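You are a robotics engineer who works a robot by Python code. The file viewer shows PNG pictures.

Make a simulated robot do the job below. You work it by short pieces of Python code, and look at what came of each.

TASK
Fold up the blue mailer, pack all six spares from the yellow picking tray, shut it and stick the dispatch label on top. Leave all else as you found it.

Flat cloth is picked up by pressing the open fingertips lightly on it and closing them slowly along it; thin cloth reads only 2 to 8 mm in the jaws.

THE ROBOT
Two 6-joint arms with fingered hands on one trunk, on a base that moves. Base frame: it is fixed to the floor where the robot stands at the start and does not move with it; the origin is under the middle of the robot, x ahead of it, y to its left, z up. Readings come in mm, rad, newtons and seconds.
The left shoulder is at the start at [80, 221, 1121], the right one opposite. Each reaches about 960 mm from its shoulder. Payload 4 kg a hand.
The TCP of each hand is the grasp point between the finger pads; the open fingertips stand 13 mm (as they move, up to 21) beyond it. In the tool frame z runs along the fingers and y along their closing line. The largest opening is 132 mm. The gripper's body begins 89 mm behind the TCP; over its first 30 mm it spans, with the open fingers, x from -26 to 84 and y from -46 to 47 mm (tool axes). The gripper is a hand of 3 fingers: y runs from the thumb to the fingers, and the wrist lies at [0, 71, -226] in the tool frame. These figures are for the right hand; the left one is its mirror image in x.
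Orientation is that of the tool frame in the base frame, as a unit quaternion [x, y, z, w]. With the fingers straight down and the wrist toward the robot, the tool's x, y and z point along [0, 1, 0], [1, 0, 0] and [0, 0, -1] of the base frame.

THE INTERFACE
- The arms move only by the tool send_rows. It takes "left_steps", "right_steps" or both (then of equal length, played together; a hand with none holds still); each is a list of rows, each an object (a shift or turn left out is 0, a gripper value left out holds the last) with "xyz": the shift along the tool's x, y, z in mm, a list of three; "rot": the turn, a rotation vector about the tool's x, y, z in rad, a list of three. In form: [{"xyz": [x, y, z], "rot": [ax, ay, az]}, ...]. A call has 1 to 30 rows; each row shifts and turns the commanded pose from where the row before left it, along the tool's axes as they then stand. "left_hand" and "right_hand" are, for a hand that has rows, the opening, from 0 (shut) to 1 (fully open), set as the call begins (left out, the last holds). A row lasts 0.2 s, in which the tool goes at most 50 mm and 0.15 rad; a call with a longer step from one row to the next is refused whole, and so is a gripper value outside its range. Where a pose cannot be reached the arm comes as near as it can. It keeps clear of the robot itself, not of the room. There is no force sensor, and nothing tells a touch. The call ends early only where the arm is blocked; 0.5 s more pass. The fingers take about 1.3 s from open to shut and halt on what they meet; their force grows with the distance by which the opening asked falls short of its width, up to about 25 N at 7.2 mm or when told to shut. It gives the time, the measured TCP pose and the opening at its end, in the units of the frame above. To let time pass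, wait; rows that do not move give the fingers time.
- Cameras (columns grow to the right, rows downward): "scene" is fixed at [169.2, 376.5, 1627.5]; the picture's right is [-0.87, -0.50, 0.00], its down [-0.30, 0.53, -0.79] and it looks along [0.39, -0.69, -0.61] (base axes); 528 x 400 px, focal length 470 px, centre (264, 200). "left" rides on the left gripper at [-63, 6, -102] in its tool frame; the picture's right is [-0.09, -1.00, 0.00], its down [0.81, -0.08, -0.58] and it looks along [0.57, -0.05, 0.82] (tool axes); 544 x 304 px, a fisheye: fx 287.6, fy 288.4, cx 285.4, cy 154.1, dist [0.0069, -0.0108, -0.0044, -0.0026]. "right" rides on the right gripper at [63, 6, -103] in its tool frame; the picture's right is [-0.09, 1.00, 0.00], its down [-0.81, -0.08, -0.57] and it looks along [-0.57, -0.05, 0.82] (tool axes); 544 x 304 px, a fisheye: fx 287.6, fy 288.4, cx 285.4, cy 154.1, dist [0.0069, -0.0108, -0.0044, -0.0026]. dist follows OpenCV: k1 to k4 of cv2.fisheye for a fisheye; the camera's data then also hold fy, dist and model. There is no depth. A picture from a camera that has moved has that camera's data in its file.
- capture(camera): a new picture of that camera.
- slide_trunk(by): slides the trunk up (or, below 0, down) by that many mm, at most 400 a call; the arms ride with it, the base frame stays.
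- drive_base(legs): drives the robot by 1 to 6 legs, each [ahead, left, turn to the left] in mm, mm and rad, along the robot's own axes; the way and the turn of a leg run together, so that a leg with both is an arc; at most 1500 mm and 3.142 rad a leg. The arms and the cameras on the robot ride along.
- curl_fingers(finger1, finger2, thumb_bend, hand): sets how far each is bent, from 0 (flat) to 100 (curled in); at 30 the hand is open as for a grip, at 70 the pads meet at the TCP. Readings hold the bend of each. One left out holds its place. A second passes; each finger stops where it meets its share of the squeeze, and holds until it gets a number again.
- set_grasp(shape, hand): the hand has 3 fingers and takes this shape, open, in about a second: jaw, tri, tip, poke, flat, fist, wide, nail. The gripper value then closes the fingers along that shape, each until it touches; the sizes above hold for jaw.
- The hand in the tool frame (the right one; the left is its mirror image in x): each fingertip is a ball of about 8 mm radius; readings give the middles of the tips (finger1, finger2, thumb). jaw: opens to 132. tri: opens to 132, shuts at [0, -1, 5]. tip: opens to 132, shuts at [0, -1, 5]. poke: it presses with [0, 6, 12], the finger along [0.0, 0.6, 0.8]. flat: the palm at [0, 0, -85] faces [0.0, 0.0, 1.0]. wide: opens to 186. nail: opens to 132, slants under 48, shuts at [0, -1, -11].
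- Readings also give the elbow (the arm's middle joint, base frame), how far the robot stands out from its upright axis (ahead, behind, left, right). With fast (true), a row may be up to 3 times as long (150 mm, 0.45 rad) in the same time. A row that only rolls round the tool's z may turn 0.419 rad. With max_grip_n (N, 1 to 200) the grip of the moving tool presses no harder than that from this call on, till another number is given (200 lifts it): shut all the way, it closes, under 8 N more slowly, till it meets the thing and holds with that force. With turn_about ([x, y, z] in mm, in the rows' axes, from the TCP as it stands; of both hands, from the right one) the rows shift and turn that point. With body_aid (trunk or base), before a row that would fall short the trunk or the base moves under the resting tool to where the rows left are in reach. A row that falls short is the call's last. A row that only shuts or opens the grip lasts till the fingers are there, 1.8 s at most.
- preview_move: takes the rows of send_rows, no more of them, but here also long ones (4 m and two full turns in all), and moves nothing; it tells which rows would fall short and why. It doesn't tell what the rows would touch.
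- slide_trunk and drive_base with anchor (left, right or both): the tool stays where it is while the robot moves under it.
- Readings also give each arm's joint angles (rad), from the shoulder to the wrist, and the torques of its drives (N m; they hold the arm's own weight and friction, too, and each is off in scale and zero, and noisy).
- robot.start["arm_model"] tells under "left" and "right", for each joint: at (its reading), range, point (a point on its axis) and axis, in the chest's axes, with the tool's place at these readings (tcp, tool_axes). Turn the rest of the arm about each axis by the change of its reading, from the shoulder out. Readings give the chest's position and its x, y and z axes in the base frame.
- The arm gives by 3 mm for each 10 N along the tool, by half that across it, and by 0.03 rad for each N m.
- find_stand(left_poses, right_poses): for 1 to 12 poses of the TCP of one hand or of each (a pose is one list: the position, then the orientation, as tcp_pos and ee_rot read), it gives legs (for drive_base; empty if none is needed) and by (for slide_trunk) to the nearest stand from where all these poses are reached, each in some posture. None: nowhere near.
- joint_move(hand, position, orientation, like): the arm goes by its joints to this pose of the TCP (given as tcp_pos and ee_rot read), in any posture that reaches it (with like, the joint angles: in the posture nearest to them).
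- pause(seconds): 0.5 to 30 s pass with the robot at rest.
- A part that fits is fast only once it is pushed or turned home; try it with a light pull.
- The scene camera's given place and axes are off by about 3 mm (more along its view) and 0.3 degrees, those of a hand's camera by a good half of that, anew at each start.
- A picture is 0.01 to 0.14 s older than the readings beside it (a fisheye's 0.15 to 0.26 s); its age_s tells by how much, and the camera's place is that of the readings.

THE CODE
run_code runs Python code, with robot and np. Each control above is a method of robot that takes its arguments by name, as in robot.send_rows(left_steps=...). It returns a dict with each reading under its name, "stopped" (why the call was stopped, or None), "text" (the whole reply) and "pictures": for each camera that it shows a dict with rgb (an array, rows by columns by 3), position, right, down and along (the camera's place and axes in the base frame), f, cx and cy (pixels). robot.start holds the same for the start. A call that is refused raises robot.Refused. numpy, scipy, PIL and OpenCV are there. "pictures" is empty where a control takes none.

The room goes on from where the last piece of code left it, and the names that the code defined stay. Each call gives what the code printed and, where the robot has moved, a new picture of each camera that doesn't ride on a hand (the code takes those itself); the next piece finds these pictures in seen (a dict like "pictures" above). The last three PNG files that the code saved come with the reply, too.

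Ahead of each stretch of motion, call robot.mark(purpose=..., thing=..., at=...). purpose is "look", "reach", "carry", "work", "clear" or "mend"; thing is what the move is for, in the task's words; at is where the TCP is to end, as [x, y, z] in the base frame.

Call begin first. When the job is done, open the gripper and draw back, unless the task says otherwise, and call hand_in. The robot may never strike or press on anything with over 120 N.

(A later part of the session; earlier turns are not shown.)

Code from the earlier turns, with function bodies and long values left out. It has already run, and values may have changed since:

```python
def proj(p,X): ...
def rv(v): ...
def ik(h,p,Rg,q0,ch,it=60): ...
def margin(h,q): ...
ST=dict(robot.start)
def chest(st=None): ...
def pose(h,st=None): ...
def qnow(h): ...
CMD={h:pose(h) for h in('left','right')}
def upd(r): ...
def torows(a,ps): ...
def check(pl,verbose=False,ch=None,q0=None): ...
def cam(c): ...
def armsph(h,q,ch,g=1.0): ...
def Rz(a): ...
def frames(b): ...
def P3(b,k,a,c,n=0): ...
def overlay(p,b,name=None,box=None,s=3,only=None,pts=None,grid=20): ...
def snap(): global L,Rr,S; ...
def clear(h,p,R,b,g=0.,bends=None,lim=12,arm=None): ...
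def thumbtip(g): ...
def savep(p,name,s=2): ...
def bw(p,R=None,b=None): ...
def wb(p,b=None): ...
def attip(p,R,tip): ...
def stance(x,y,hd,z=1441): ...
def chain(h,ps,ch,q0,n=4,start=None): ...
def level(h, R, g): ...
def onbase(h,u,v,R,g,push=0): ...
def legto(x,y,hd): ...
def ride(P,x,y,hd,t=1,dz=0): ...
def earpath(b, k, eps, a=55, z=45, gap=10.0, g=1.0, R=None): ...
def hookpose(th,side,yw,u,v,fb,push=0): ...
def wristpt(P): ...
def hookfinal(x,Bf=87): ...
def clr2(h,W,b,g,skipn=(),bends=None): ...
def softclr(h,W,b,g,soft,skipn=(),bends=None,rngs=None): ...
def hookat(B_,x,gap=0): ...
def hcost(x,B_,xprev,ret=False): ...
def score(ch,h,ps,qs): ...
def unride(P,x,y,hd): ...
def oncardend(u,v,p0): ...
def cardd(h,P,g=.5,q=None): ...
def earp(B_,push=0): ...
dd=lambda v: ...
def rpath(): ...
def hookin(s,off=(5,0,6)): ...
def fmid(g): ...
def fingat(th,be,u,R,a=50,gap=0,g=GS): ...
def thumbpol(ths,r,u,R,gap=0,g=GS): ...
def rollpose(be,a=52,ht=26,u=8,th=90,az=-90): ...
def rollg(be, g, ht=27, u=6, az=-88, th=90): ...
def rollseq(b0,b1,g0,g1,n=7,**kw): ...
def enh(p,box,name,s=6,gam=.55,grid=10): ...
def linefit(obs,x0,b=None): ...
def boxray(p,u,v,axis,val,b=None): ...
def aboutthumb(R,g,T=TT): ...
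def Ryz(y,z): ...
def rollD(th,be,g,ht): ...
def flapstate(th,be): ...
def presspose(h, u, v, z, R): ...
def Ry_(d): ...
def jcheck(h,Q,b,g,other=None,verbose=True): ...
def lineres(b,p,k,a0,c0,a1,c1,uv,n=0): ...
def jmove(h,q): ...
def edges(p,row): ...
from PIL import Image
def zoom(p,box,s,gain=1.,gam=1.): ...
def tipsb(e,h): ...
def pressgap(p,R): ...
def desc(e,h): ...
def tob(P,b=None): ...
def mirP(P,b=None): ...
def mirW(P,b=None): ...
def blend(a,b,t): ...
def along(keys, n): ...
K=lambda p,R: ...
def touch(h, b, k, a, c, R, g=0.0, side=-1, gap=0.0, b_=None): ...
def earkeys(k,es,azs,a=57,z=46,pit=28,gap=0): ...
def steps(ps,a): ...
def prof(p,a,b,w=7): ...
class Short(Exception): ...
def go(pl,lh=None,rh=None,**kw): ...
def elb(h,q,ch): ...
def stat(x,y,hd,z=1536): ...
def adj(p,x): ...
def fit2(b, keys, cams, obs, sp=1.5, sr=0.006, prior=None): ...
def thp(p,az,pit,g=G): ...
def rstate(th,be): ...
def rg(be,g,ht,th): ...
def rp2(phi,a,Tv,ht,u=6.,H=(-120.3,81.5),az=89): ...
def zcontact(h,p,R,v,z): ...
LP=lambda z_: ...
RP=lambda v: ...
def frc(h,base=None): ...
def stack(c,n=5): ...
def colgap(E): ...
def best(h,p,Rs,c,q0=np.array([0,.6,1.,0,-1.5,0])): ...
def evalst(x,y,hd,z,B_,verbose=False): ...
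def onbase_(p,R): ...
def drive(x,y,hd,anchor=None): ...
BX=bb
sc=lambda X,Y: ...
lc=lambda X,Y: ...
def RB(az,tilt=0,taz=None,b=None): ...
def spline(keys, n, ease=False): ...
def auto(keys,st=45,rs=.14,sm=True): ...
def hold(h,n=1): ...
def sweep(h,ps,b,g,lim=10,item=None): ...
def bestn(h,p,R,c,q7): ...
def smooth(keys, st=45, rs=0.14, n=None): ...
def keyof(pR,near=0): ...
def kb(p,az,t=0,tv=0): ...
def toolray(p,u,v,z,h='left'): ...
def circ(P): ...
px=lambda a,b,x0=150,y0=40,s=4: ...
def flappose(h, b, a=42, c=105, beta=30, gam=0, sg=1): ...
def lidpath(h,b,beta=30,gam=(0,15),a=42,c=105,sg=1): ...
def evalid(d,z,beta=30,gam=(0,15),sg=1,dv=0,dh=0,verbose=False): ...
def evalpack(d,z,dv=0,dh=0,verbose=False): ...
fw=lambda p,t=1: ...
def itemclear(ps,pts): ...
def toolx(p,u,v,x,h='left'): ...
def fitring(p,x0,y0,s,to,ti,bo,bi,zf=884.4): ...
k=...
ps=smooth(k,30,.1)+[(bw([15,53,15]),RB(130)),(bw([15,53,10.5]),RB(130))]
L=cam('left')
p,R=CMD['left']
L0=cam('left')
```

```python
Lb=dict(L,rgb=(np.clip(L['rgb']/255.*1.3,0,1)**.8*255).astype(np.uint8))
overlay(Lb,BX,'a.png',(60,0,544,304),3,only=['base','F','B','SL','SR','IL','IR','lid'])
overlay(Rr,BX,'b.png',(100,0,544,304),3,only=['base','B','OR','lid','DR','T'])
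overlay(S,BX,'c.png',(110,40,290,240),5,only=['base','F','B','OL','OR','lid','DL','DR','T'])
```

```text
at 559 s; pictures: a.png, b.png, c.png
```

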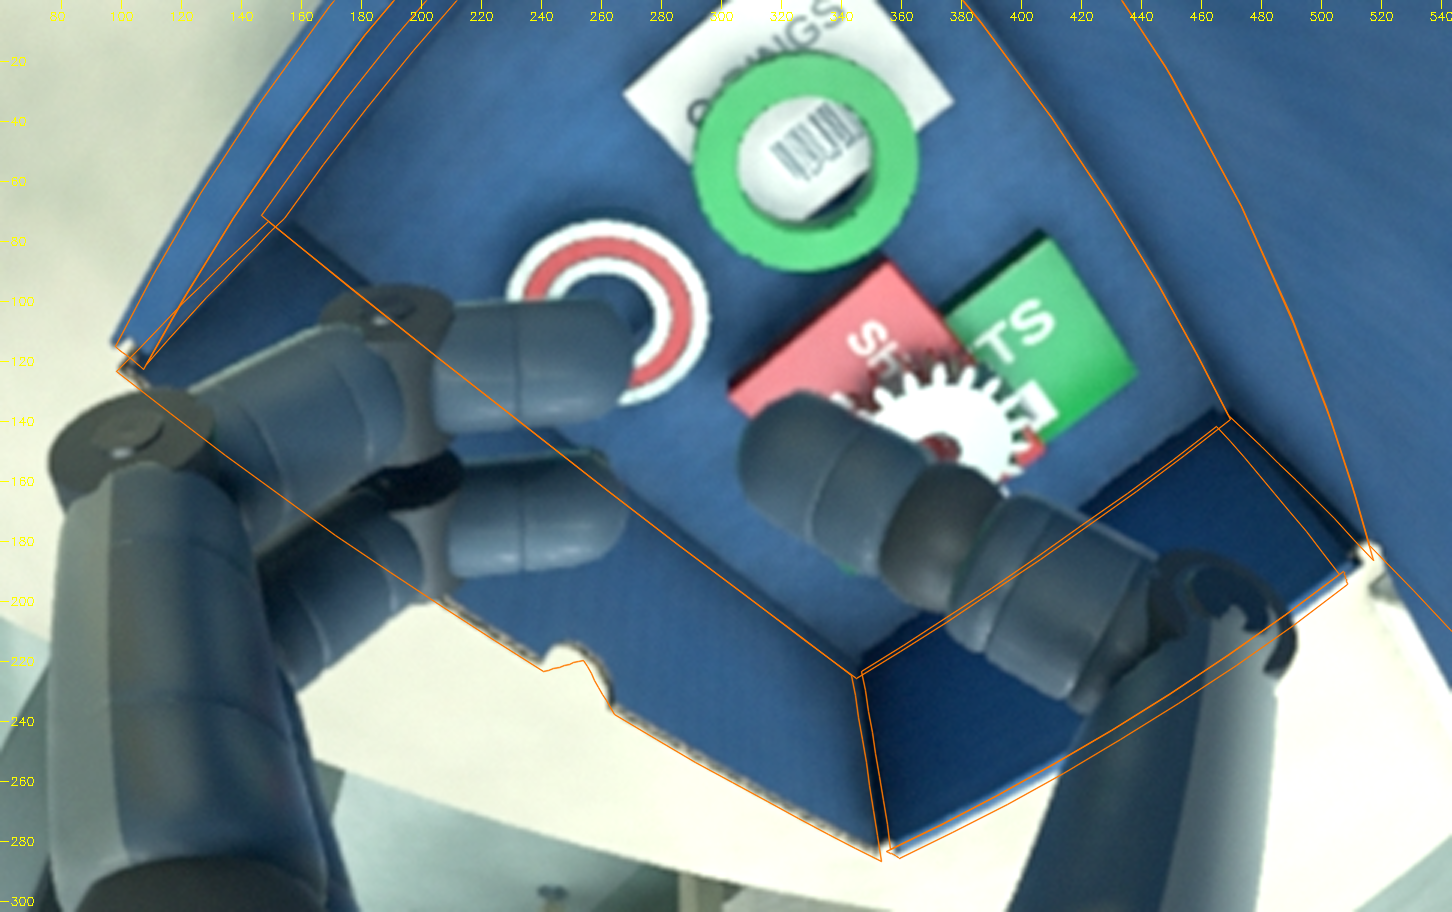

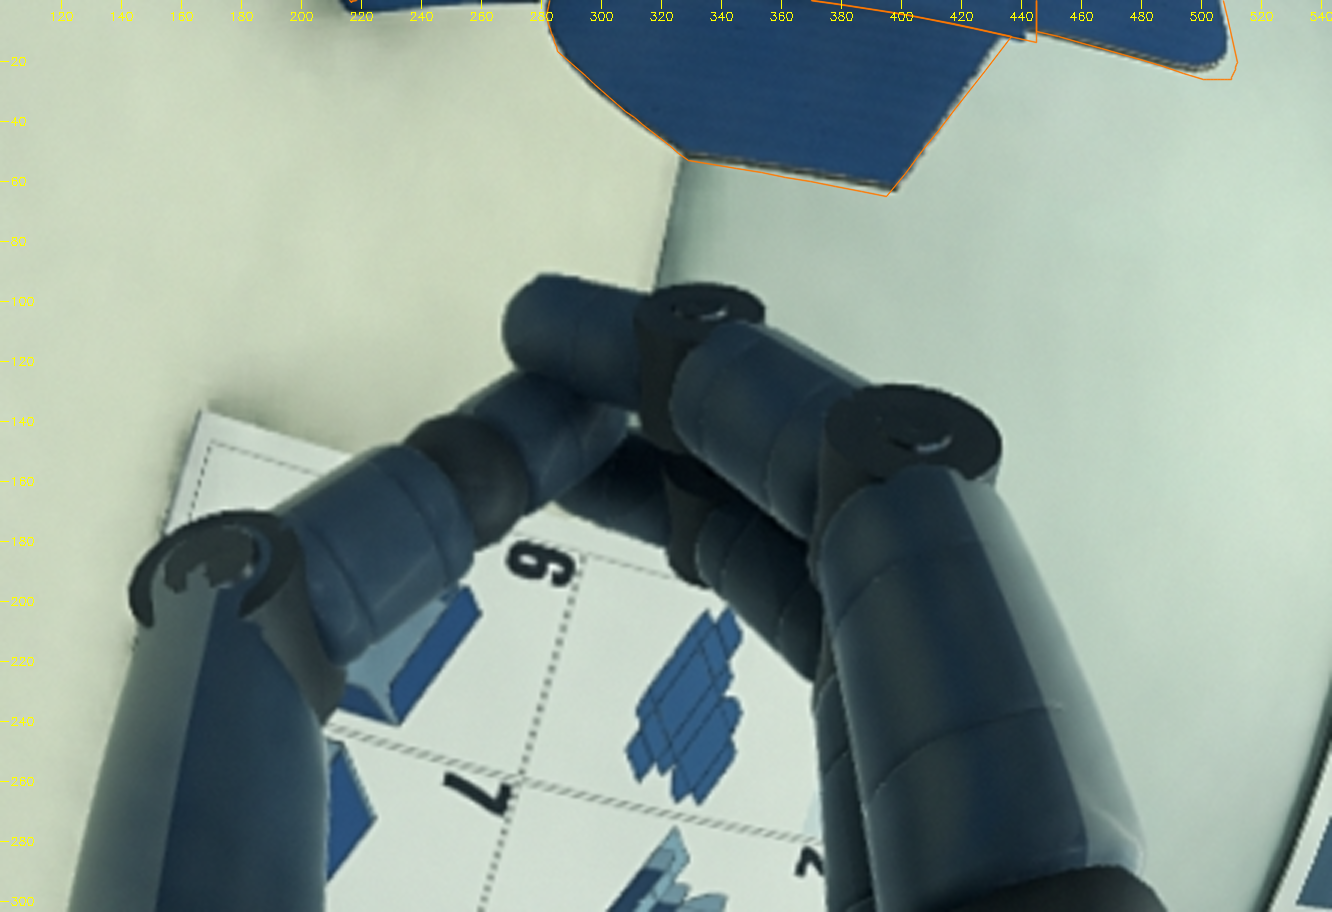

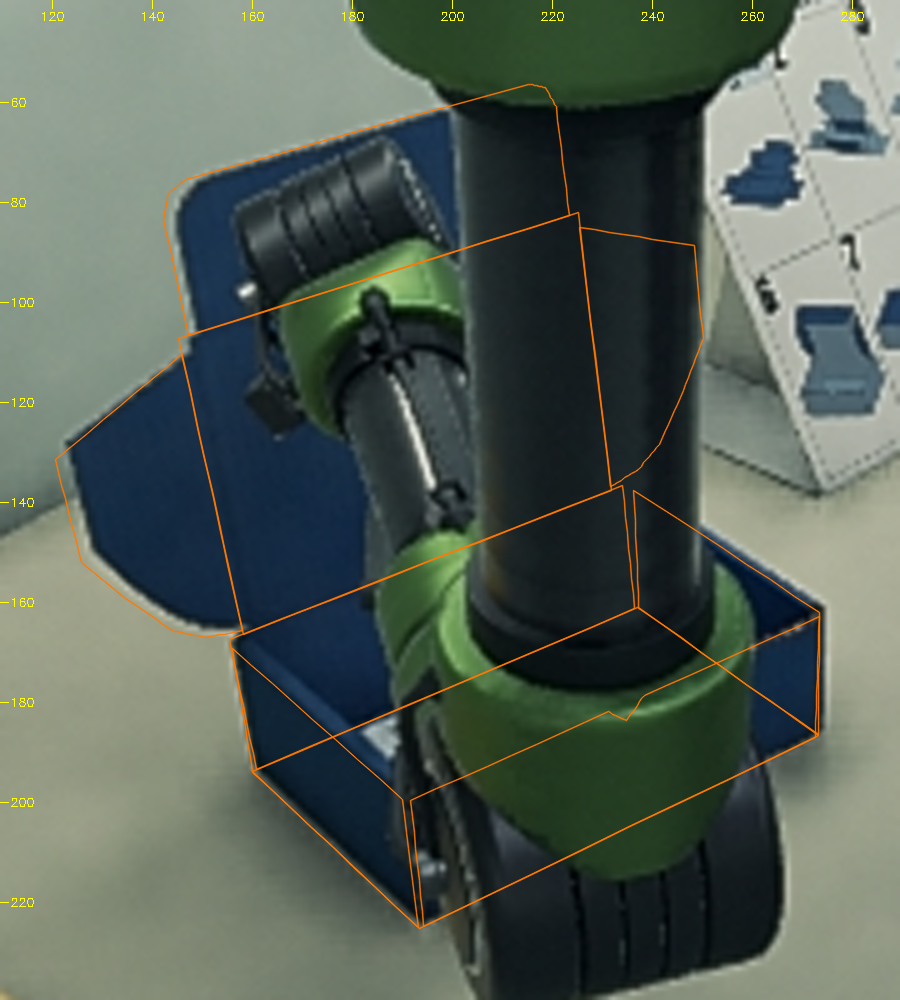

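```python
def flapseq(b,beta,gam,a,c,ph0,thend,phend=97,n1=12,n2=7):
    seq=[]
    for t in np.linspace(0,1,n1+1):
        ph=phend*t;seq.append((ph,b['lid'],np.interp(t,[0,.5],[ph0,0]),np.interp(t,[0,1],gam)))
    for t in np.linspace(0,1,n2+1)[1:]:seq.append((phend,b['lid']+(thend-b['lid'])*t,0,gam[1]))
    out={'left':[],'right':[]};bs=[]
    for ph,th,pr,gm in seq:
        bb=dict(b,DL=ph,DR=ph,lid=th);bs.append(bb)
        for h in out:
            p,R=flappose(h,bb,a,c,beta,gm);R2=flappose(h,dict(bb,DL=ph+pr,DR=ph+pr),a,c,beta,gm)[1]
            out[h].append((p+R[:,2]*5-R2[:,2]*5,R2))
    return out,bs
def evalseq(out,bs,c,g=0.05,verbose=False):
    m=9;Q={};cl=set()
    for h in out:
        q=np.array([0,.3,1.3,0.5,-1.2,-2.8]);Q[h]=[]
        for (p,R),bb in zip(out[h],bs):
            q,e=ik(h,p,R,q,c);mm=min(margin(h,q),q[2]-.15,colgap(elb(h,q,c))/200,abs(q[4])-.2)-e*.02;m=min(m,mm);Q[h].append(q)
            x=[s for s in clear(h,p,R,bb,g,lim=10) if not(s.startswith(('DL','DR')) and 'tip' in s)]
            if verbose:print(h,round(bb['DL']),round(bb['lid']),q.round(2),round(e),'col %.0f'%colgap(elb(h,q,c)),x,'card %.0f'%cardd(h,(p,R),g,(q,c)))
            if h=='left':cl|=set(x)
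    hh_=[]
    for a,b_ in zip(Q['left'],Q['right']):
        C1,r1=armsph('left',a,c,.1);C2,r2=armsph('right',b_,c,.1);hh_.append((np.linalg.norm(C1[:,None]-C2[None],axis=2)-r1[:,None]-r2[None]).min())
    return round(float(m),2),round(min(hh_)),sorted(cl)
for z in(1536,1490):
  c=(chest()[0]*[1,1,0]+[0,0,z],chest()[1])
  for be in(20,28,35):
    for ph0 in(0,12):
        o,bs=flapseq(BX,be,(0,14),42,105,ph0,45);print(z,be,ph0,evalseq(o,bs,c))
```

```text
1536 20 0 (0.0, 61, [])
1536 20 12 (0.0, 61, [])
1536 28 0 (0.01, 53, [])
1536 28 12 (0.11, 53, [])
1536 35 0 (0.0, 47, [])
1536 35 12 (0.21, 47, [])
1490 20 0 (-0.81, 60, [])
1490 20 12 (-0.81, 60, [])
1490 28 0 (0.0, 53, [])
1490 28 12 (0.0, 53, [])
1490 35 0 (0.07, 47, [])
1490 35 12 (0.11, 47, [])
at 559 s; pictures: none, as the robot has not moved
```

```python
c=chest()
o,bs=flapseq(BX,32,(0,14),42,105,10,45);print(evalseq(o,bs,c,verbose=True))
def tuckpose(h,b,pitch,a,g,v=0,gap=0,roll=0):
    # thumb ball on the tuck's outer face at a; hand pitched away from the robot, fingers on the upper side
    o,Rk=frames(b)['T'];X=o+Rk@np.array([a,v,-9.2-gap]);R=RB(0,pitch,0,b)@Rz(np.radians(roll))
    return attip(X,R,thumbtip(g))
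for h in('left','right'):
  q=np.array([0,.2,1.8,0,-1.8,0])
  for th,ps_,pit,a,gap in[(45,0,42,55,25),(45,0,42,55,10),(47,30,44,56,0),(50,60,48,52,0),(54,90,50,48,0),(58,108,45,46,0),(62,108,40,46,0),(72,104,46,46,0)]:
    bb=dict(BX,DL=89,DR=89,lid=th+4.7,T=ps_);P=tuckpose(h,bb,pit,a,.35,0,gap);q,e=ik(h,*P,q,c)
    print(h,th,ps_,wb(P[0]).round(),q.round(2),round(e),'col %.0f'%colgap(elb(h,q,c)),clear(h,*P,bb,.35,lim=15))
```

```text
left 0 -2 [ 0.1   0.16  1.81  0.37 -1.31 -2.82] 0 col 191 [] card 441
left 8 -2 [ 0.09  0.13  1.86  0.29 -1.3  -2.7 ] 0 col 179 [] card 441
left 16 -2 [ 0.06  0.1   1.9   0.2  -1.31 -2.58] 0 col 168 [] card 440
left 24 -2 [ 0.04  0.07  1.94  0.11 -1.32 -2.46] 0 col 158 [] card 439
left 32 -2 [ 0.    0.05  1.98  0.02 -1.34 -2.34] 0 col 149 [] card 437
left 40 -2 [-0.03  0.03  2.01 -0.07 -1.36 -2.21] 0 col 142 [] card 435
left 48 -2 [-0.07  0.02  2.03 -0.16 -1.4  -2.09] 0 col 136 [] card 432
left 57 -2 [-0.12  0.    2.05 -0.27 -1.45 -1.93] 0 col 131 [] card 428
left 65 -2 [-0.18 -0.    2.06 -0.36 -1.51 -1.78] 0 col 128 [] card 424
left 73 -2 [-0.23  0.    2.06 -0.45 -1.58 -1.63] 0 col 128 [] card 418
left 81 -2 [-0.28  0.01  2.05 -0.53 -1.67 -1.49] 0 col 129 [] card 412
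left 89 -2 [-0.33  0.03  2.03 -0.59 -1.75 -1.35] 0 col 132 [] card 405
left 97 -2 [-0.38  0.05  2.   -0.64 -1.84 -1.22] 0 col 137 [] card 399
left 97 5 [-0.42 -0.05  2.06 -0.68 -1.73 -1.11] 0 col 110 [] card 404
left 97 12 [-0.46 -0.15  2.1  -0.73 -1.61 -0.98] 0 col 92 [] card 409
left 97 18 [-0.51 -0.25  2.11 -0.8  -1.5  -0.83] 0 col 86 [] card 413
left 97 25 [-0.57 -0.33  2.08 -0.9  -1.39 -0.65] 0 col 90 [] card 417
left 97 32 [-0.62 -0.39  2.03 -1.01 -1.31 -0.45] 0 col 101 [] card 419
left 97 38 [-0.68 -0.42  1.96 -1.15 -1.26 -0.23] 0 col 112 [] card 420
left 97 45 [-0.73 -0.44  1.85 -1.29 -1.25 -0.01] 0 col 119 [] card 420
right 0 -2 [ 0.11  0.16  1.81  0.38 -1.31 -2.82] 0 col 191 [] card 120
right 8 -2 [ 0.09  0.13  1.86  0.29 -1.31 -2.71] 0 col 179 [] card 124
right 16 -2 [ 0.07  0.1   1.9   0.2  -1.31 -2.59] 0 col 168 [] card 129
right 24 -2 [ 0.04  0.07  1.94  0.11 -1.32 -2.47] 0 col 158 [] card 135
right 32 -2 [ 0.01  0.05  1.98  0.02 -1.34 -2.34] 0 col 149 [] card 141
right 40 -2 [-0.03  0.03  2.01 -0.07 -1.36 -2.22] 0 col 142 [] card 148
right 48 -2 [-0.06  0.01  2.03 -0.16 -1.4  -2.09] 0 col 136 [] card 156
right 57 -2 [-0.12  0.    2.05 -0.26 -1.45 -1.94] 0 col 131 [] card 165
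right 65 -2 [-0.17 -0.    2.06 -0.36 -1.51 -1.78] 0 col 128 [] card 175
right 73 -2 [-0.22 -0.    2.06 -0.45 -1.58 -1.64] 0 col 127 [] card 184
right 81 -2 [-0.28  0.01  2.05 -0.53 -1.66 -1.49] 0 col 129 [] card 193
right 89 -2 [-0.33  0.03  2.03 -0.59 -1.75 -1.36] 0 col 132 [] card 201
right 97 -2 [-0.37  0.05  2.   -0.64 -1.83 -1.22] 0 col 136 [] card 208
right 97 5 [-0.41 -0.06  2.07 -0.68 -1.73 -1.11] 0 col 110 [] card 215
right 97 12 [-0.45 -0.16  2.1  -0.73 -1.61 -0.99] 0 col 92 [] card 221
right 97 18 [-0.5  -0.25  2.11 -0.8  -1.49 -0.83] 0 col 85 [] card 227
right 97 25 [-0.56 -0.33  2.09 -0.89 -1.39 -0.65] 0 col 90 [] card 231
right 97 32 [-0.62 -0.39  2.04 -1.01 -1.3  -0.45] 0 col 100 [] card 234
right 97 38 [-0.67 -0.43  1.96 -1.15 -1.25 -0.23] 0 col 111 [] card 235
right 97 45 [-0.72 -0.44  1.86 -1.29 -1.24 -0.01] 0 col 119 [] card 235
(0.17, 50, [])
left 45 0 [-19.   0. 280.] [-0.68  0.12  2.26 -0.03 -2.01  0.66] 130 col 138 ['T:thm 12o']
left 45 0 [-30.   0. 269.] [-0.7   0.08  2.26 -0.03 -2.01  0.68] 116 col 128 ['T:thm -3o']
left 47 30 [-62.   0. 235.] [-0.78 -0.06  2.26 -0.06 -2.01  0.74] 56 col 104 ['T:thd -1o']
left 50 60 [-69.   0. 199.] [-0.83 -0.15  2.21 -0.11 -1.96  0.78] 0 col 100 ['T:thtip -0o']
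left 54 90 [-60.   0. 167.] [-0.82 -0.18  2.12 -0.13 -1.82  0.78] 0 col 100 ['lid:f1tip 6o', 'T:thtip 0o']
left 58 108 [-48.   0. 147.] [-0.76 -0.13  2.05 -0.06 -1.85  0.74] 0 col 99 ['lid:f1tip 5o', 'T:thtip 0o']
left 62 108 [-49.   0. 135.] [-0.72 -0.1   2.    0.   -1.91  0.72] 0 col 101 ['lid:f1tip 2o', 'T:thtip -0o']
left 72 104 [-58.   0. 109.] [-0.78 -0.18  1.97 -0.07 -1.72  0.77] 0 col 99 ['F:thd 2i', 'lid:f1tip -0o', 'T:thtip -0o']
right 45 0 [-19.   0. 280.] [-0.67  0.12  2.26 -0.03 -2.01  0.65] 131 col 137 ['T:thm 12o']
right 45 0 [-30.   0. 269.] [-0.69  0.08  2.26 -0.03 -2.01  0.67] 117 col 128 ['T:thm -3o']
right 47 30 [-62.   0. 235.] [-0.77 -0.06  2.26 -0.06 -2.01  0.74] 56 col 104 ['T:thd -1o']
right 50 60 [-69.   0. 199.] [-0.82 -0.15  2.21 -0.11 -1.96  0.78] 0 col 99 ['T:thtip -0o']
right 54 90 [-60.   0. 167.] [-0.82 -0.18  2.13 -0.13 -1.82  0.78] 0 col 100 ['lid:f1tip 6o', 'T:thtip 0o']
right 58 108 [-48.   0. 147.] [-0.75 -0.14  2.05 -0.06 -1.85  0.73] 0 col 99 ['lid:f2tip 5o', 'T:thtip 0o']
right 62 108 [-49.   0. 135.] [-0.71 -0.1   2.01  0.   -1.91  0.71] 0 col 100 ['lid:f2tip 2o', 'T:thtip -0o']
right 72 104 [-58.   0. 109.] [-0.78 -0.18  1.97 -0.07 -1.72  0.77] 0 col 98 ['F:thd 2i', 'lid:f2tip -0o', 'T:thtip -0o']
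at 559 s; pictures: none, as the robot has not moved
```

```python
BE=30
o,bs=flapseq(BX,BE,(0,14),42,105,10,50);print(evalseq(o,bs,c))
back=lambda P,d:(P[0]-P[1][:,2]*d,P[1])
preL=back(o['left'][0],62);preR=back(o['right'][0],62);print(wb(preL[0]),np.round(keyof(preL,-190),1),np.round(keyof(preR,150),1),np.round(keyof(CMD['right'],60),1))
def track(h,ps,g,lim=25,verbose=True,b=None):
    q=qnow(h);c=chest();Q=[]
    for i,(p,R) in enumerate(ps):
        q,e=ik(h,p,R,q,c);Q.append(q)
        if verbose:print(i,wb(p).round(),q.round(2),round(e),'col %.0f card %.0f'%(colgap(elb(h,q,c)),cardd(h,(p,R),g,(q,c))),clear(h,p,R,b or BX,g,lim=lim,arm=q))
    return Q
kL=[keyof(CMD['left'],100),kb([-10,110,150],80,18,-3),kb([15,195,185],5,52,-8),kb([40,235,215],-70,32,-18),kb([75,225,245],-130,8,-26),keyof(preL,-190)]
psL=smooth(kL,45,.24);print(len(psL),steps(psL,CMD['left']));QL=track('left',psL,.25)
```

```text
(0.14, 52, [])
[101.72 191.49 241.85] [ 945.6 -298.2 1124.6 -189.4  -11.4  -27.2] [ 807.6 -655.5 1124.6  147.1    9.9   27.8] [ 694.4 -719.9 1060.5   33.7   51.7   34.3]
23 (np.float64(20.8), np.float64(0.232))
0 [ -4.  65. 118.] [-0.26 -0.07  1.93  0.51 -1.32  2.3 ] 0 col 109 card 348 []
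1 [ -7.  81. 130.] [-0.2  -0.09  1.98  0.62 -1.42  2.03] 0 col 104 card 369 []
2 [ -9.  96. 141.] [-0.14 -0.1   2.02  0.69 -1.54  1.79] 0 col 100 card 388 []
3 [-10. 110. 150.] [-0.09 -0.12  2.05  0.72 -1.66  1.55] 0 col 96 card 407 []
4 [ -9. 124. 157.] [-0.05 -0.13  2.09  0.71 -1.75  1.3 ] 0 col 91 card 425 []
5 [ -7. 138. 163.] [-0.02 -0.16  2.12  0.66 -1.8   1.05] 0 col 83 card 443 []
6 [ -3. 153. 168.] [ 0.01 -0.19  2.15  0.59 -1.82  0.79] 0 col 74 card 459 []
7 [  3. 167. 173.] [ 0.03 -0.22  2.18  0.49 -1.8   0.53] 0 col 65 card 474 []
8 [  8. 180. 178.] [ 0.04 -0.25  2.2   0.37 -1.77  0.29] 0 col 59 card 488 []
9 [ 14. 192. 184.] [ 0.04 -0.25  2.21  0.24 -1.76  0.08] 0 col 57 card 496 []
10 [ 18. 202. 189.] [ 0.03 -0.23  2.22  0.09 -1.79 -0.11] 0 col 63 card 500 []
11 [ 23. 212. 195.] [ 0.03 -0.2   2.22 -0.04 -1.83 -0.34] 0 col 73 card 503 []
12 [ 27. 220. 200.] [ 0.03 -0.15  2.21 -0.15 -1.87 -0.58] 0 col 85 card 507 []
13 [ 31. 227. 205.] [ 0.04 -0.11  2.2  -0.24 -1.88 -0.83] 0 col 98 card 511 []
14 [ 36. 233. 211.] [ 0.05 -0.07  2.19 -0.31 -1.85 -1.09] 0 col 111 card 513 []
15 [ 42. 236. 217.] [ 0.06 -0.03  2.17 -0.34 -1.81 -1.33] 0 col 122 card 516 []
16 [ 49. 236. 225.] [ 0.07  0.01  2.16 -0.33 -1.77 -1.57] 0 col 137 card 515 []
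17 [ 57. 234. 234.] [ 0.08  0.06  2.13 -0.28 -1.74 -1.81] 0 col 156 card 512 []
18 [ 65. 231. 241.] [ 0.1   0.12  2.1  -0.2  -1.7  -2.03] 0 col 174 card 509 []
19 [ 73. 226. 245.] [ 0.13  0.16  2.06 -0.08 -1.65 -2.24] 0 col 188 card 505 []
20 [ 82. 219. 245.] [ 0.15  0.18  2.01  0.06 -1.59 -2.43] 0 col 198 card 499 []
21 [ 92. 206. 244.] [ 0.16  0.21  1.96  0.21 -1.53 -2.63] 0 col 207 card 489 []
22 [102. 191. 242.] [ 0.16  0.23  1.89  0.37 -1.48 -2.82] 0 col 216 card 477 []
at 559 s; pictures: none, as the robot has not moved
```

```python
kR=[keyof(CMD['right'],60),[735,-700,1100,85,30,33],keyof(preR,150)]
psR=smooth(kR,n=len(psL));print(steps(psR,CMD['right']));QR=track('right',psR,.35,verbose=False)
for i in range(0,23,2):print(i,wb(psR[i][0]).round(),QR[i].round(2),'card %.0f'%cardd('right',psR[i],.35,(QR[i],c)),clear('right',*psR[i],BX,.35,lim=30,arm=QR[i]))
print(clear('left',*preL,BX,1.,lim=30),clear('right',*preR,BX,.35,lim=30))
print(robot.preview_move(left_steps=torows(CMD['left'],psL),right_steps=torows(CMD['right'],psR))['text'][:400])
```

```text
(np.float64(8.0), np.float64(0.085))
0 [  22. -290.  182.] [ 0.56  0.01  1.89  0.36 -1.83 -1.47] card 157 []
2 [  27. -285.  191.] [ 0.51  0.03  1.93  0.3  -1.81 -1.57] card 155 []
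4 [  33. -279.  199.] [ 0.47  0.04  1.96  0.24 -1.78 -1.68] card 152 []
6 [  39. -272.  207.] [ 0.42  0.05  1.99  0.2  -1.74 -1.79] card 148 []
8 [  45. -265.  213.] [ 0.38  0.07  2.    0.18 -1.7  -1.91] card 143 []
10 [  52. -257.  219.] [ 0.35  0.09  2.    0.17 -1.66 -2.03] card 138 []
12 [  59. -248.  224.] [ 0.31  0.1   2.    0.17 -1.62 -2.16] card 132 []
14 [  67. -238.  229.] [ 0.28  0.12  1.99  0.19 -1.58 -2.29] card 125 []
16 [  75. -228.  233.] [ 0.25  0.15  1.98  0.22 -1.55 -2.42] card 119 []
18 [  84. -216.  236.] [ 0.22  0.17  1.96  0.26 -1.52 -2.55] card 116 []
20 [  93. -204.  239.] [ 0.19  0.2   1.93  0.31 -1.5  -2.69] card 115 []
22 [ 102. -191.  242.] [ 0.16  0.23  1.89  0.37 -1.48 -2.83] card 116 []
[] []
every row is in reach
left fingertips at the last pose, as now bent (base frame): [[933.0, -278.0, 1131.0], [931.0, -298.0, 1144.0], [962.0, -293.0, 1135.0]]
right fingertips at the last pose, as now bent (base frame): [[804.0, -663.0, 1116.0], [814.0, -644.0, 1128.0], [810.0, -655.0, 1124.0]]
at 559 s; pictures: scene
```

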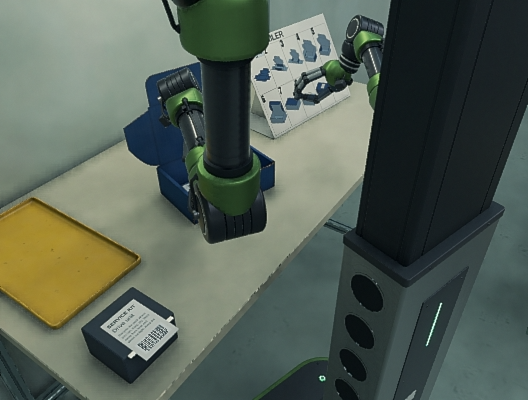

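```python
kL=[keyof(CMD['left'],100),kb([-2,115,148],80,18,-3),kb([35,215,185],5,52,-8),kb([58,250,215],-70,32,-18),kb([82,230,245],-130,8,-26),keyof(preL,-190)]
psL=smooth(kL,n=23);print(steps(psL,CMD['left']));QL=track('left',psL,.25,verbose=False)
print(min(colgap(elb('left',q,c)) for q in QL),[x for P,q in zip(psL,QL) for x in clear('left',*P,BX,.25,lim=25,arm=q)]);check({'left':psL,'right':psR})
robot.mark(purpose='reach',thing='dust flaps of the mailer lid',at=o['left'][0][0].round().tolist())
go({'left':psL,'right':psR},rh=.32,fast=True,max_grip_n=12)
upd(robot.set_grasp(shape='jaw',hand='left'));print(ST['left_fingertips'],ST['left_shape'],ST['right_shape'])
snap()
overlay(L,BX,'a.png',(0,0,544,304),2.5,only=['base','B','OL','lid','DL','T'])
overlay(Rr,BX,'b.png',(0,0,544,304),2.5,only=['base','B','OR','lid','DR','T'])
```

```text
(np.float64(20.6), np.float64(0.232))
71.62579712312467 []
left rows 23 margin 0.14 err 0.1 jump 0.29 |q6|min 1.31 elbow zmin 1159 q [ 0.16  0.23  1.89  0.37 -1.48 -2.82]
right rows 23 margin 0.18 err 0.0 jump 0.07 |q6|min 1.48 elbow zmin 1161 q [ 0.16  0.23  1.89  0.37 -1.48 -2.83]
left tcp [ 945.5 -296.3 1127.9] dev [-0.1  1.9  3.3] rotdev [-0.005, -0.002, 0.007] grip 13.0 q [ 0.17  0.22  1.92  0.38 -1.49 -2.82]
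right tcp [ 810.1 -654.5 1124.1] dev [ 2.5  1.  -0.5] rotdev [0.003, 0.002, 0.005] grip 42.7 q [ 0.16  0.23  1.9   0.38 -1.48 -2.83]
[[-11.1, 70.7, 6.9], [12.2, 71.4, 5.4], [0.2, -73.1, 4.4]] jaw jaw
at 565 s; pictures: scene, a.png, b.png
```

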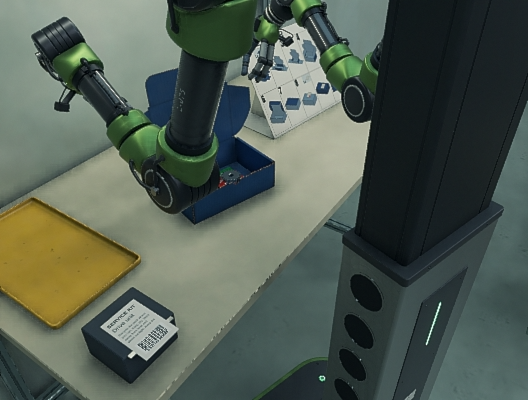

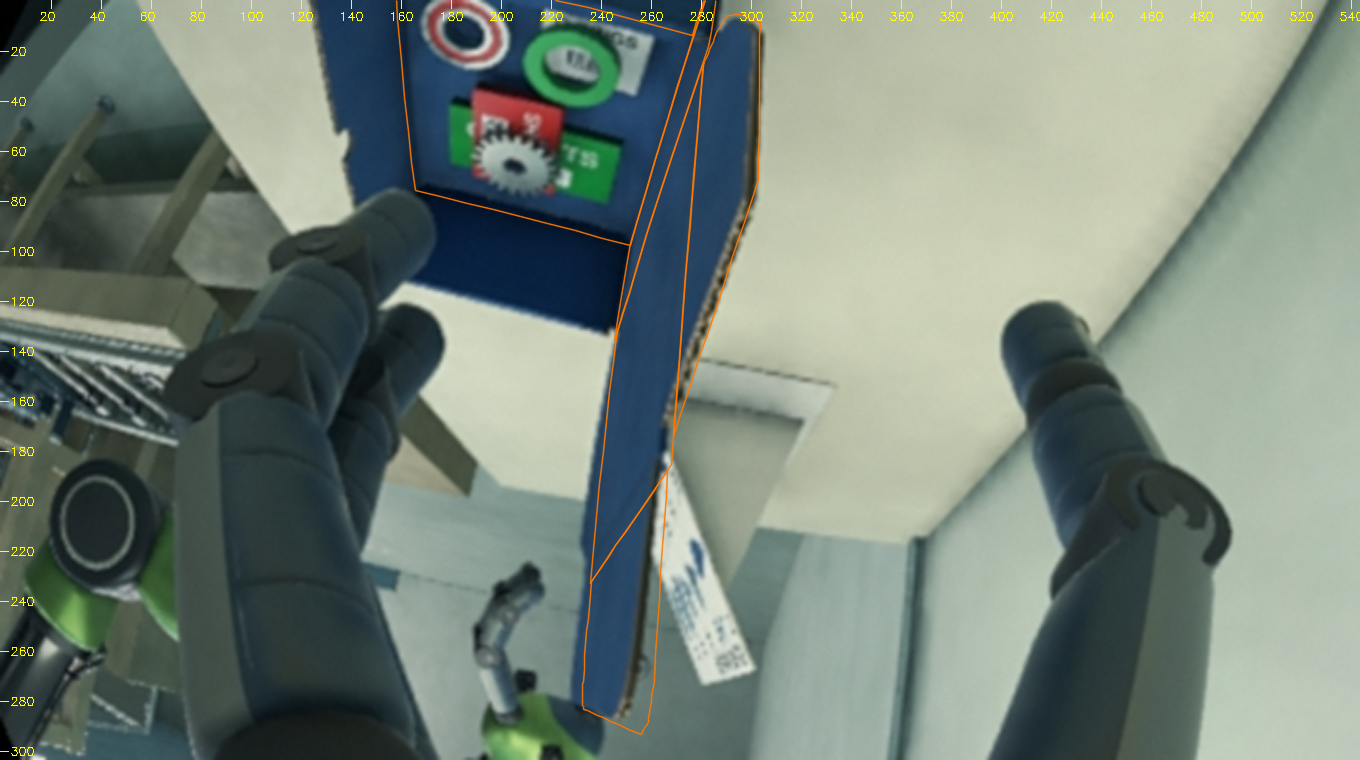

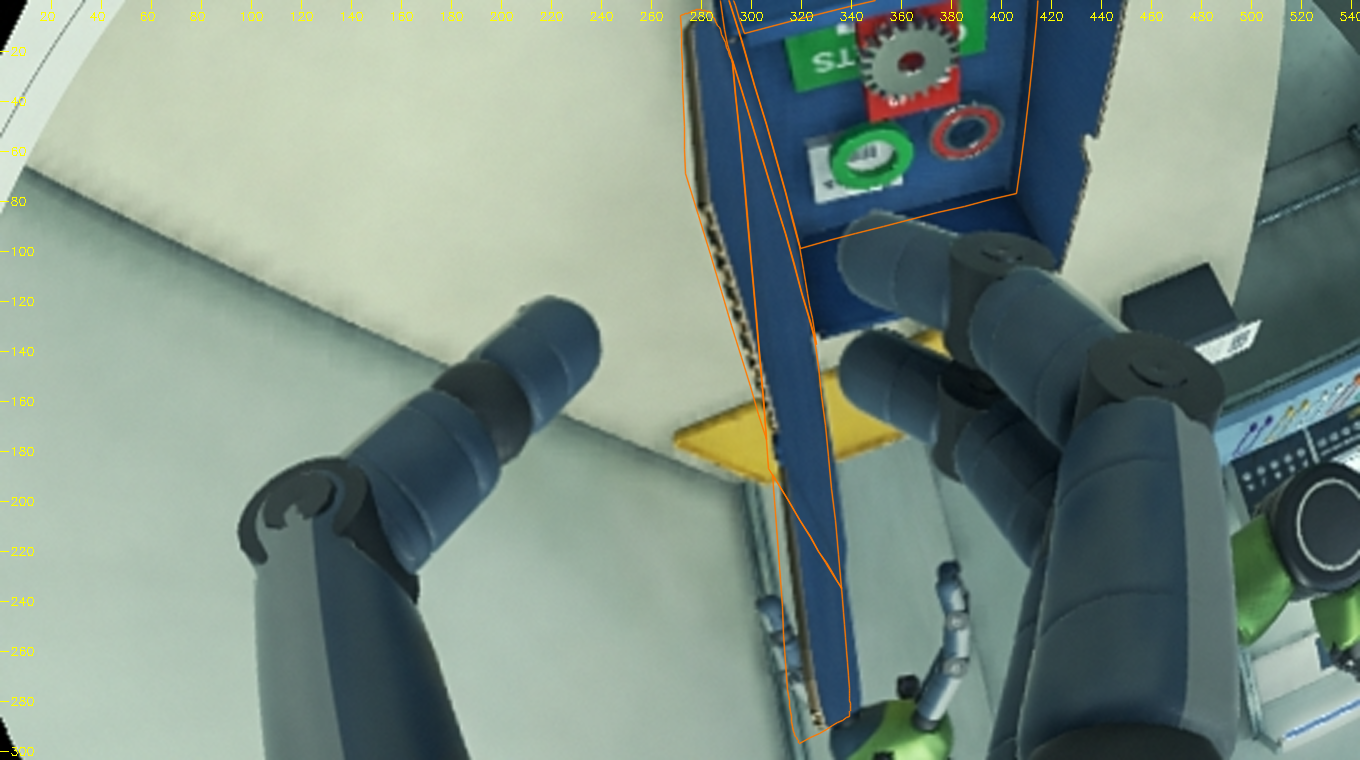

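```python
CMD['left']=(CMD['left'][0]+[0,.5,2.5],CMD['left'][1]);CMD['right']=(CMD['right'][0]+[1.8,.3,-.3],CMD['right'][1])
BX['lid']=-1.4
o,bs=flapseq(BX,BE,(0,14),42,105,10,50)
pl={h:[back(o[h][0],d) for d in(48,32,17,6,0)] for h in o};check(pl)
go(pl,lh=.22,rh=.22,max_grip_n=14)
go({h:[CMD[h]] for h in o},lh=0,rh=0,max_grip_n=14);print(ST['left_fingertips'],ST['right_fingertips'])
snap()
Image.fromarray(np.vstack([overlay(L,BX,None,(60,0,500,304),2.3,only=['base','B','OL','lid','DL','T']),overlay(Rr,BX,None,(60,0,500,304),2.3,only=['base','B','OR','lid','DR','T'])])).save('a.png')
```

```text
left rows 5 margin 0.18 err 0.1 jump 0.05 |q6|min 1.31 elbow zmin 1172 q [ 0.09  0.16  1.82  0.34 -1.31 -2.82]
right rows 5 margin 0.17 err 0.1 jump 0.04 |q6|min 1.32 elbow zmin 1172 q [ 0.1   0.16  1.82  0.34 -1.32 -2.82]
left tcp [ 933.1 -325.2 1071. ] dev [0.1 0.9 0.2] rotdev [-0.008, -0.003, 0.006] grip 37.8 q [ 0.09  0.15  1.84  0.34 -1.31 -2.81]
right tcp [ 817.3 -625.8 1071.6] dev [0.3 0.6 0.8] rotdev [-0.001, 0.004, 0.006] grip 28.9 q [ 0.09  0.16  1.83  0.34 -1.32 -2.82]
left tcp [ 933.  -325.2 1070.7] dev [ 0.   0.9 -0.1] rotdev [-0.007, -0.002, 0.006] grip 2.2 q [ 0.09  0.15  1.84  0.34 -1.31 -2.81]
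right tcp [ 818.1 -626.7 1071. ] dev [ 1.1 -0.3  0.2] rotdev [-0.001, 0.004, 0.006] grip 2.5 q [ 0.09  0.16  1.83  0.34 -1.32 -2.82]
[[-12.1, 4.7, 3.6], [11.4, 8.2, 5.4], [0.2, -8.8, 3.4]] [[11.5, 7.2, 4.5], [-12.0, 9.5, 4.3], [0.4, -6.5, 3.2]]
at 570 s; pictures: scene, a.png
```

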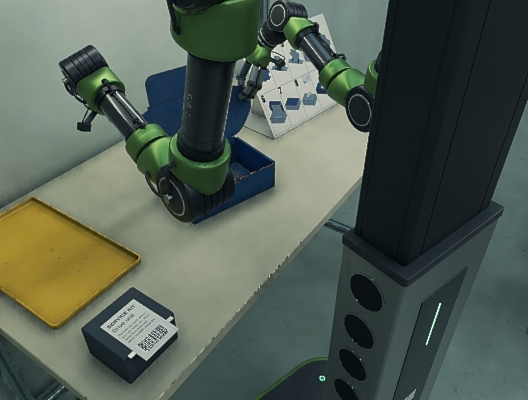

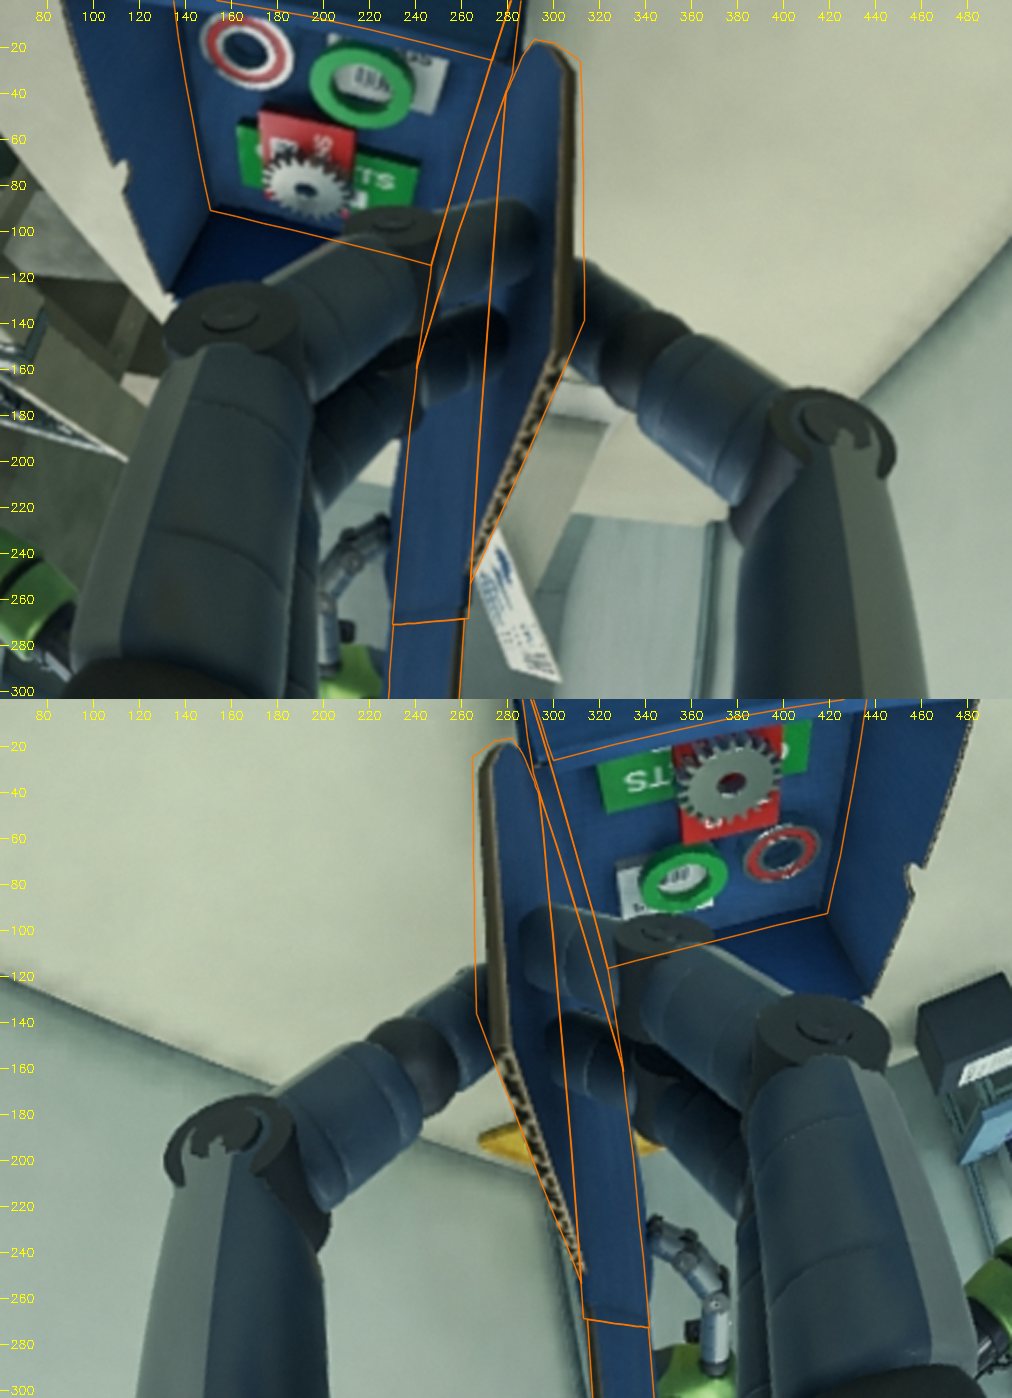

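```python
o,bs=flapseq(BX,BE,(0,14),42,105,10,50,n1=16,n2=9)
pl={h:o[h][1:17] for h in o};print(steps(pl['left'],CMD['left']));check(pl)
robot.mark(purpose='work',thing='dust flaps of the mailer lid',at=o['left'][16][0].round().tolist())
go(pl);print(ST['left_fingertips'],ST['right_fingertips'])
snap();B1=bs[16]
Image.fromarray(np.vstack([overlay(L,B1,None,(0,0,544,304),2,only=['base','B','OL','SL','lid','DL','DR','T']),overlay(Rr,B1,None,(0,0,544,304),2,only=['base','B','OR','SR','lid','DL','DR','T'])])).save('a.png')
overlay(S,B1,'c.png',(110,40,290,240),5,only=['base','F','B','OL','OR','lid','DL','DR','T'])
```

```text
(np.float64(4.6), np.float64(0.099))
left rows 16 margin 0.15 err 0.0 jump 0.12 |q6|min 1.31 elbow zmin 1161 q [-0.37  0.06  2.   -0.63 -1.86 -1.23]
right rows 16 margin 0.15 err 0.0 jump 0.12 |q6|min 1.32 elbow zmin 1161 q [-0.36  0.06  2.   -0.63 -1.86 -1.24]
left tcp [ 874.3 -354.3 1074.2] dev [-0.5  1.5 -1.1] rotdev [-0.004, 0.002, 0.005] grip 3.0 q [-0.37  0.05  2.01 -0.63 -1.86 -1.23]
right tcp [ 793.7 -567.5 1075.6] dev [-0.2 -2.3  0.3] rotdev [-0.004, 0.001, 0.003] grip 2.6 q [-0.36  0.05  2.01 -0.64 -1.86 -1.24]
[[-11.7, 5.7, 3.8], [12.1, 7.0, 5.0], [-0.1, -8.6, 3.1]] [[12.5, 5.6, 5.7], [-11.7, 8.5, 4.0], [0.4, -6.5, 3.2]]
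at 574 s; pictures: scene, a.png, c.png
```

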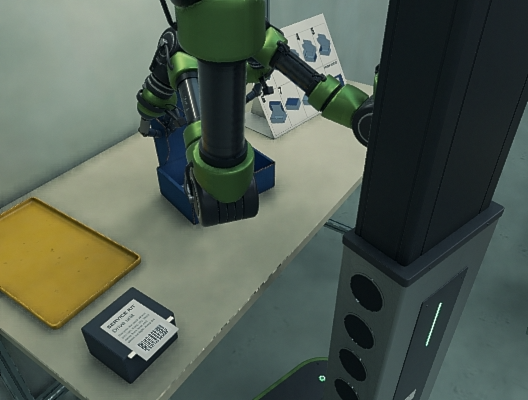

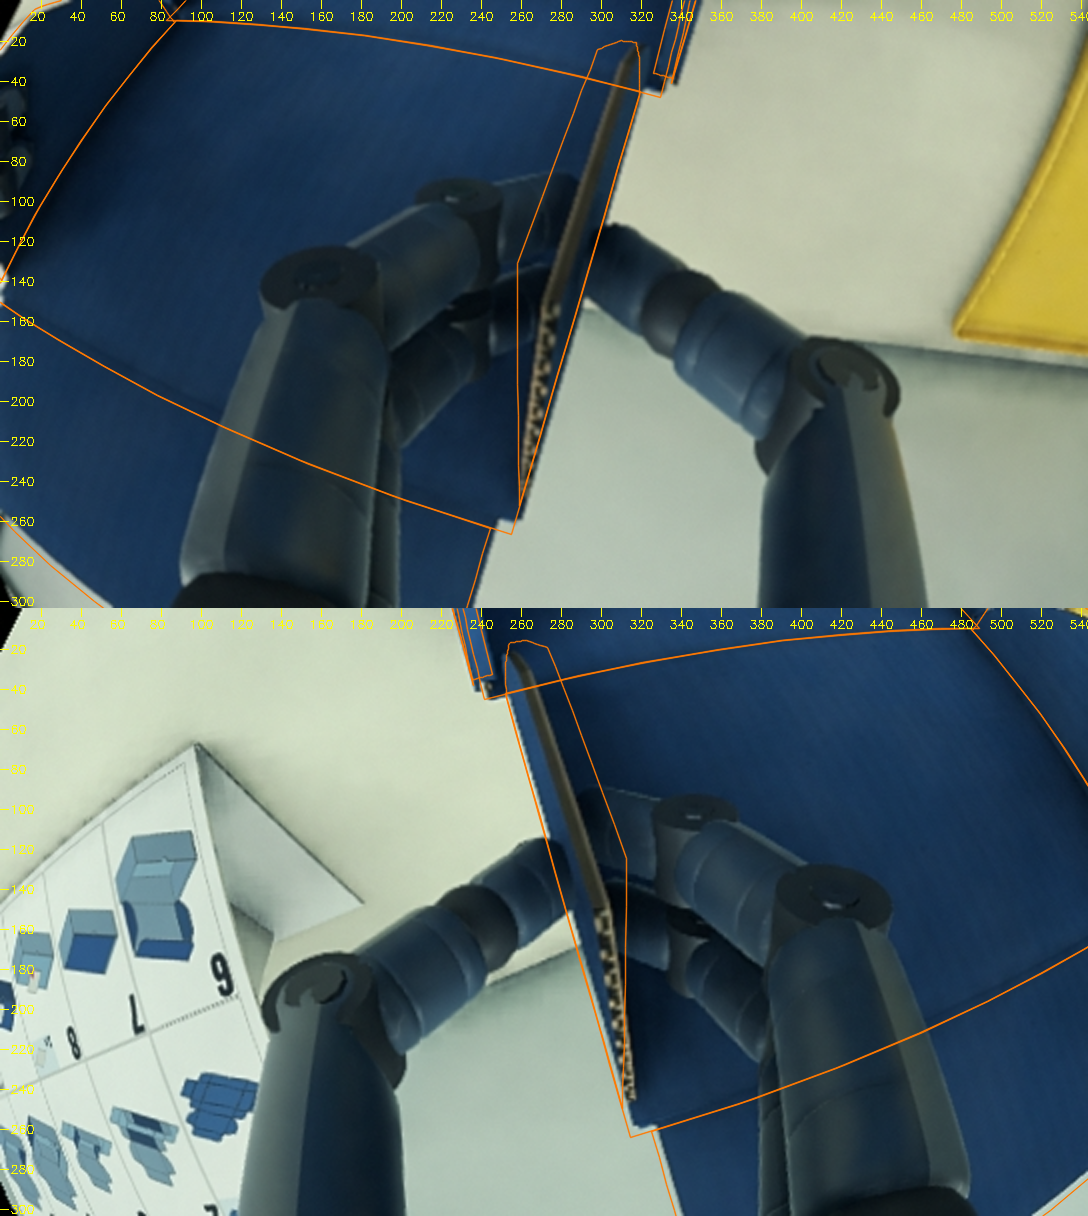

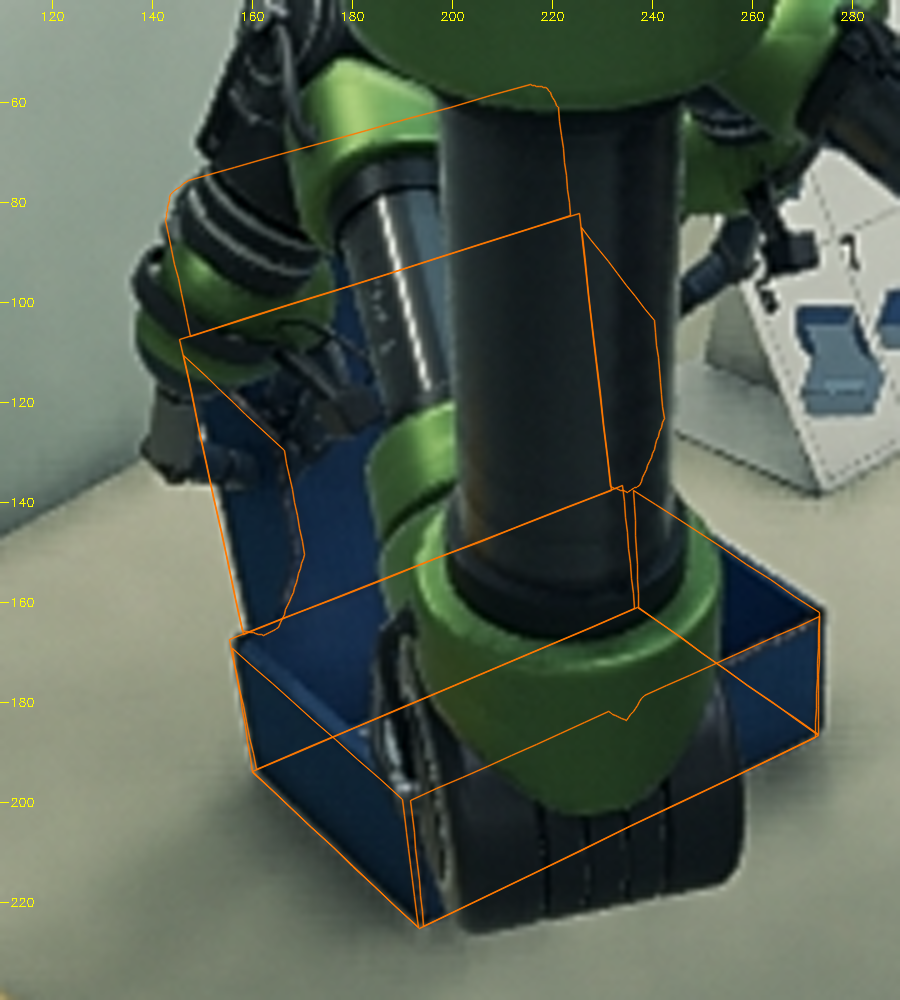

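```python
obs=[(0,'DL',70,-123.5,0,274.5,153),(0,'DL',0,-152,0,260,249),(0,'lid',158,116.5,0,259,259),(0,'B',79.5,124.5,0,330,45),(0,'SL',0,-79,0,337,41),
(1,'DR',70,123.5,0,301,150),(1,'DR',0,152,0,314,246),(1,'lid',158,-116.5,0,317,259.5),(1,'B',79.5,-124.5,0,243,45),(1,'SR',0,79,0,237,41)]
for i,k_,a,c_,n,u,v in obs:print(k_,proj([L,Rr][i],P3(B1,k_,a,c_) if False else frames(B1)[k_][0]+frames(B1)[k_][1]@np.array([a,c_,0.]))[0].round(1),u,v)
B2,cs=fit2(B1,['x','y','yaw','lid','DL','DR','B'],[L,Rr],obs,prior={'x':2,'y':2,'yaw':.5,'B':1})
```

```text
DL [257.9 139.6] 274.5 153
DL [259.1 251.9] 260 249
lid [255.9 262.7] 259 259
B [329.5  48. ] 330 45
SL [335.7  38.5] 337 41
DR [312.6 133.6] 301 150
DR [310.4 249.4] 314 246
lid [313.6 260.5] 317 259.5
B [241.6  44.9] 243 45
SR [235.4  35.2] 237 41
{'x': 784.6, 'y': -440.4, 'yaw': -21.0, 'lid': -6.0, 'DL': 92.3, 'DR': 92.0, 'B': 87.5} res [0.2 1.1 1.2 1.2 1.7 0.1 2.5 0.6 0.1 2.4] cam [[-0.227, 0.557, 1.7, -0.002, -0.003, 0.001], [-0.796, -0.395, 1.001, 0.006, -0.0, -0.003]]
at 574 s; pictures: none, as the robot has not moved
```

```python
def hingerot(P,b,deg):
    o_,Rk=frames(b)['lid'];ax=-frames(b)['base'][1][:,1];Rr_=rv(ax*np.radians(deg));return o_+Rr_@(P[0]-o_),Rr_@P[1]
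ev=frames(BX)['base'][1][:,1]
H0={h:(CMD[h][0]+ev*(-3.5 if h=='left' else 3.5),CMD[h][1]) for h in CMD}
pl={h:[hingerot(H0[h],BX,d) for d in(0,3,8,14,20,26,32)] for h in H0}
print(wb(pl['left'][-1][0]));check(pl)
robot.mark(purpose='work',thing='mailer lid with its dust flaps',at=hingerot(H0['left'],BX,52)[0].round().tolist())
go(pl)
snap();B1=dict(BX,DL=96,DR=96,lid=-3.8+32)
Image.fromarray(np.vstack([zoom(L,(150,0,450,160),4,1.6,.8),zoom(Rr,(120,0,420,160),4,1.6,.8)])).save('a.png')
overlay(S,B1,'c.png',(110,80,290,240),5,only=['base','F','B','OL','OR','lid','DL','DR','T'])
```

```text
[  1.32 108.79 158.14]
left rows 7 margin 0.14 err 0.1 jump 0.17 |q6|min 1.35 elbow zmin 1159 q [-0.62 -0.37  2.05 -0.96 -1.35 -0.52]
right rows 7 margin 0.15 err 0.1 jump 0.17 |q6|min 1.34 elbow zmin 1159 q [-0.61 -0.37  2.06 -0.96 -1.34 -0.53]
left tcp [ 820.9 -338.3 1042.8] dev [-1.2  0.9  1.9] rotdev [-0.006, -0.002, 0.011] grip 2.4 q [-0.62 -0.37  2.06 -0.96 -1.36 -0.51]
right tcp [ 741.  -545.  1042.8] dev [-2.7 -2.9  1.9] rotdev [-0.002, 0.001, 0.004] grip 2.6 q [-0.6  -0.38  2.07 -0.96 -1.33 -0.54]
at 576 s; pictures: scene, a.png, c.png
```

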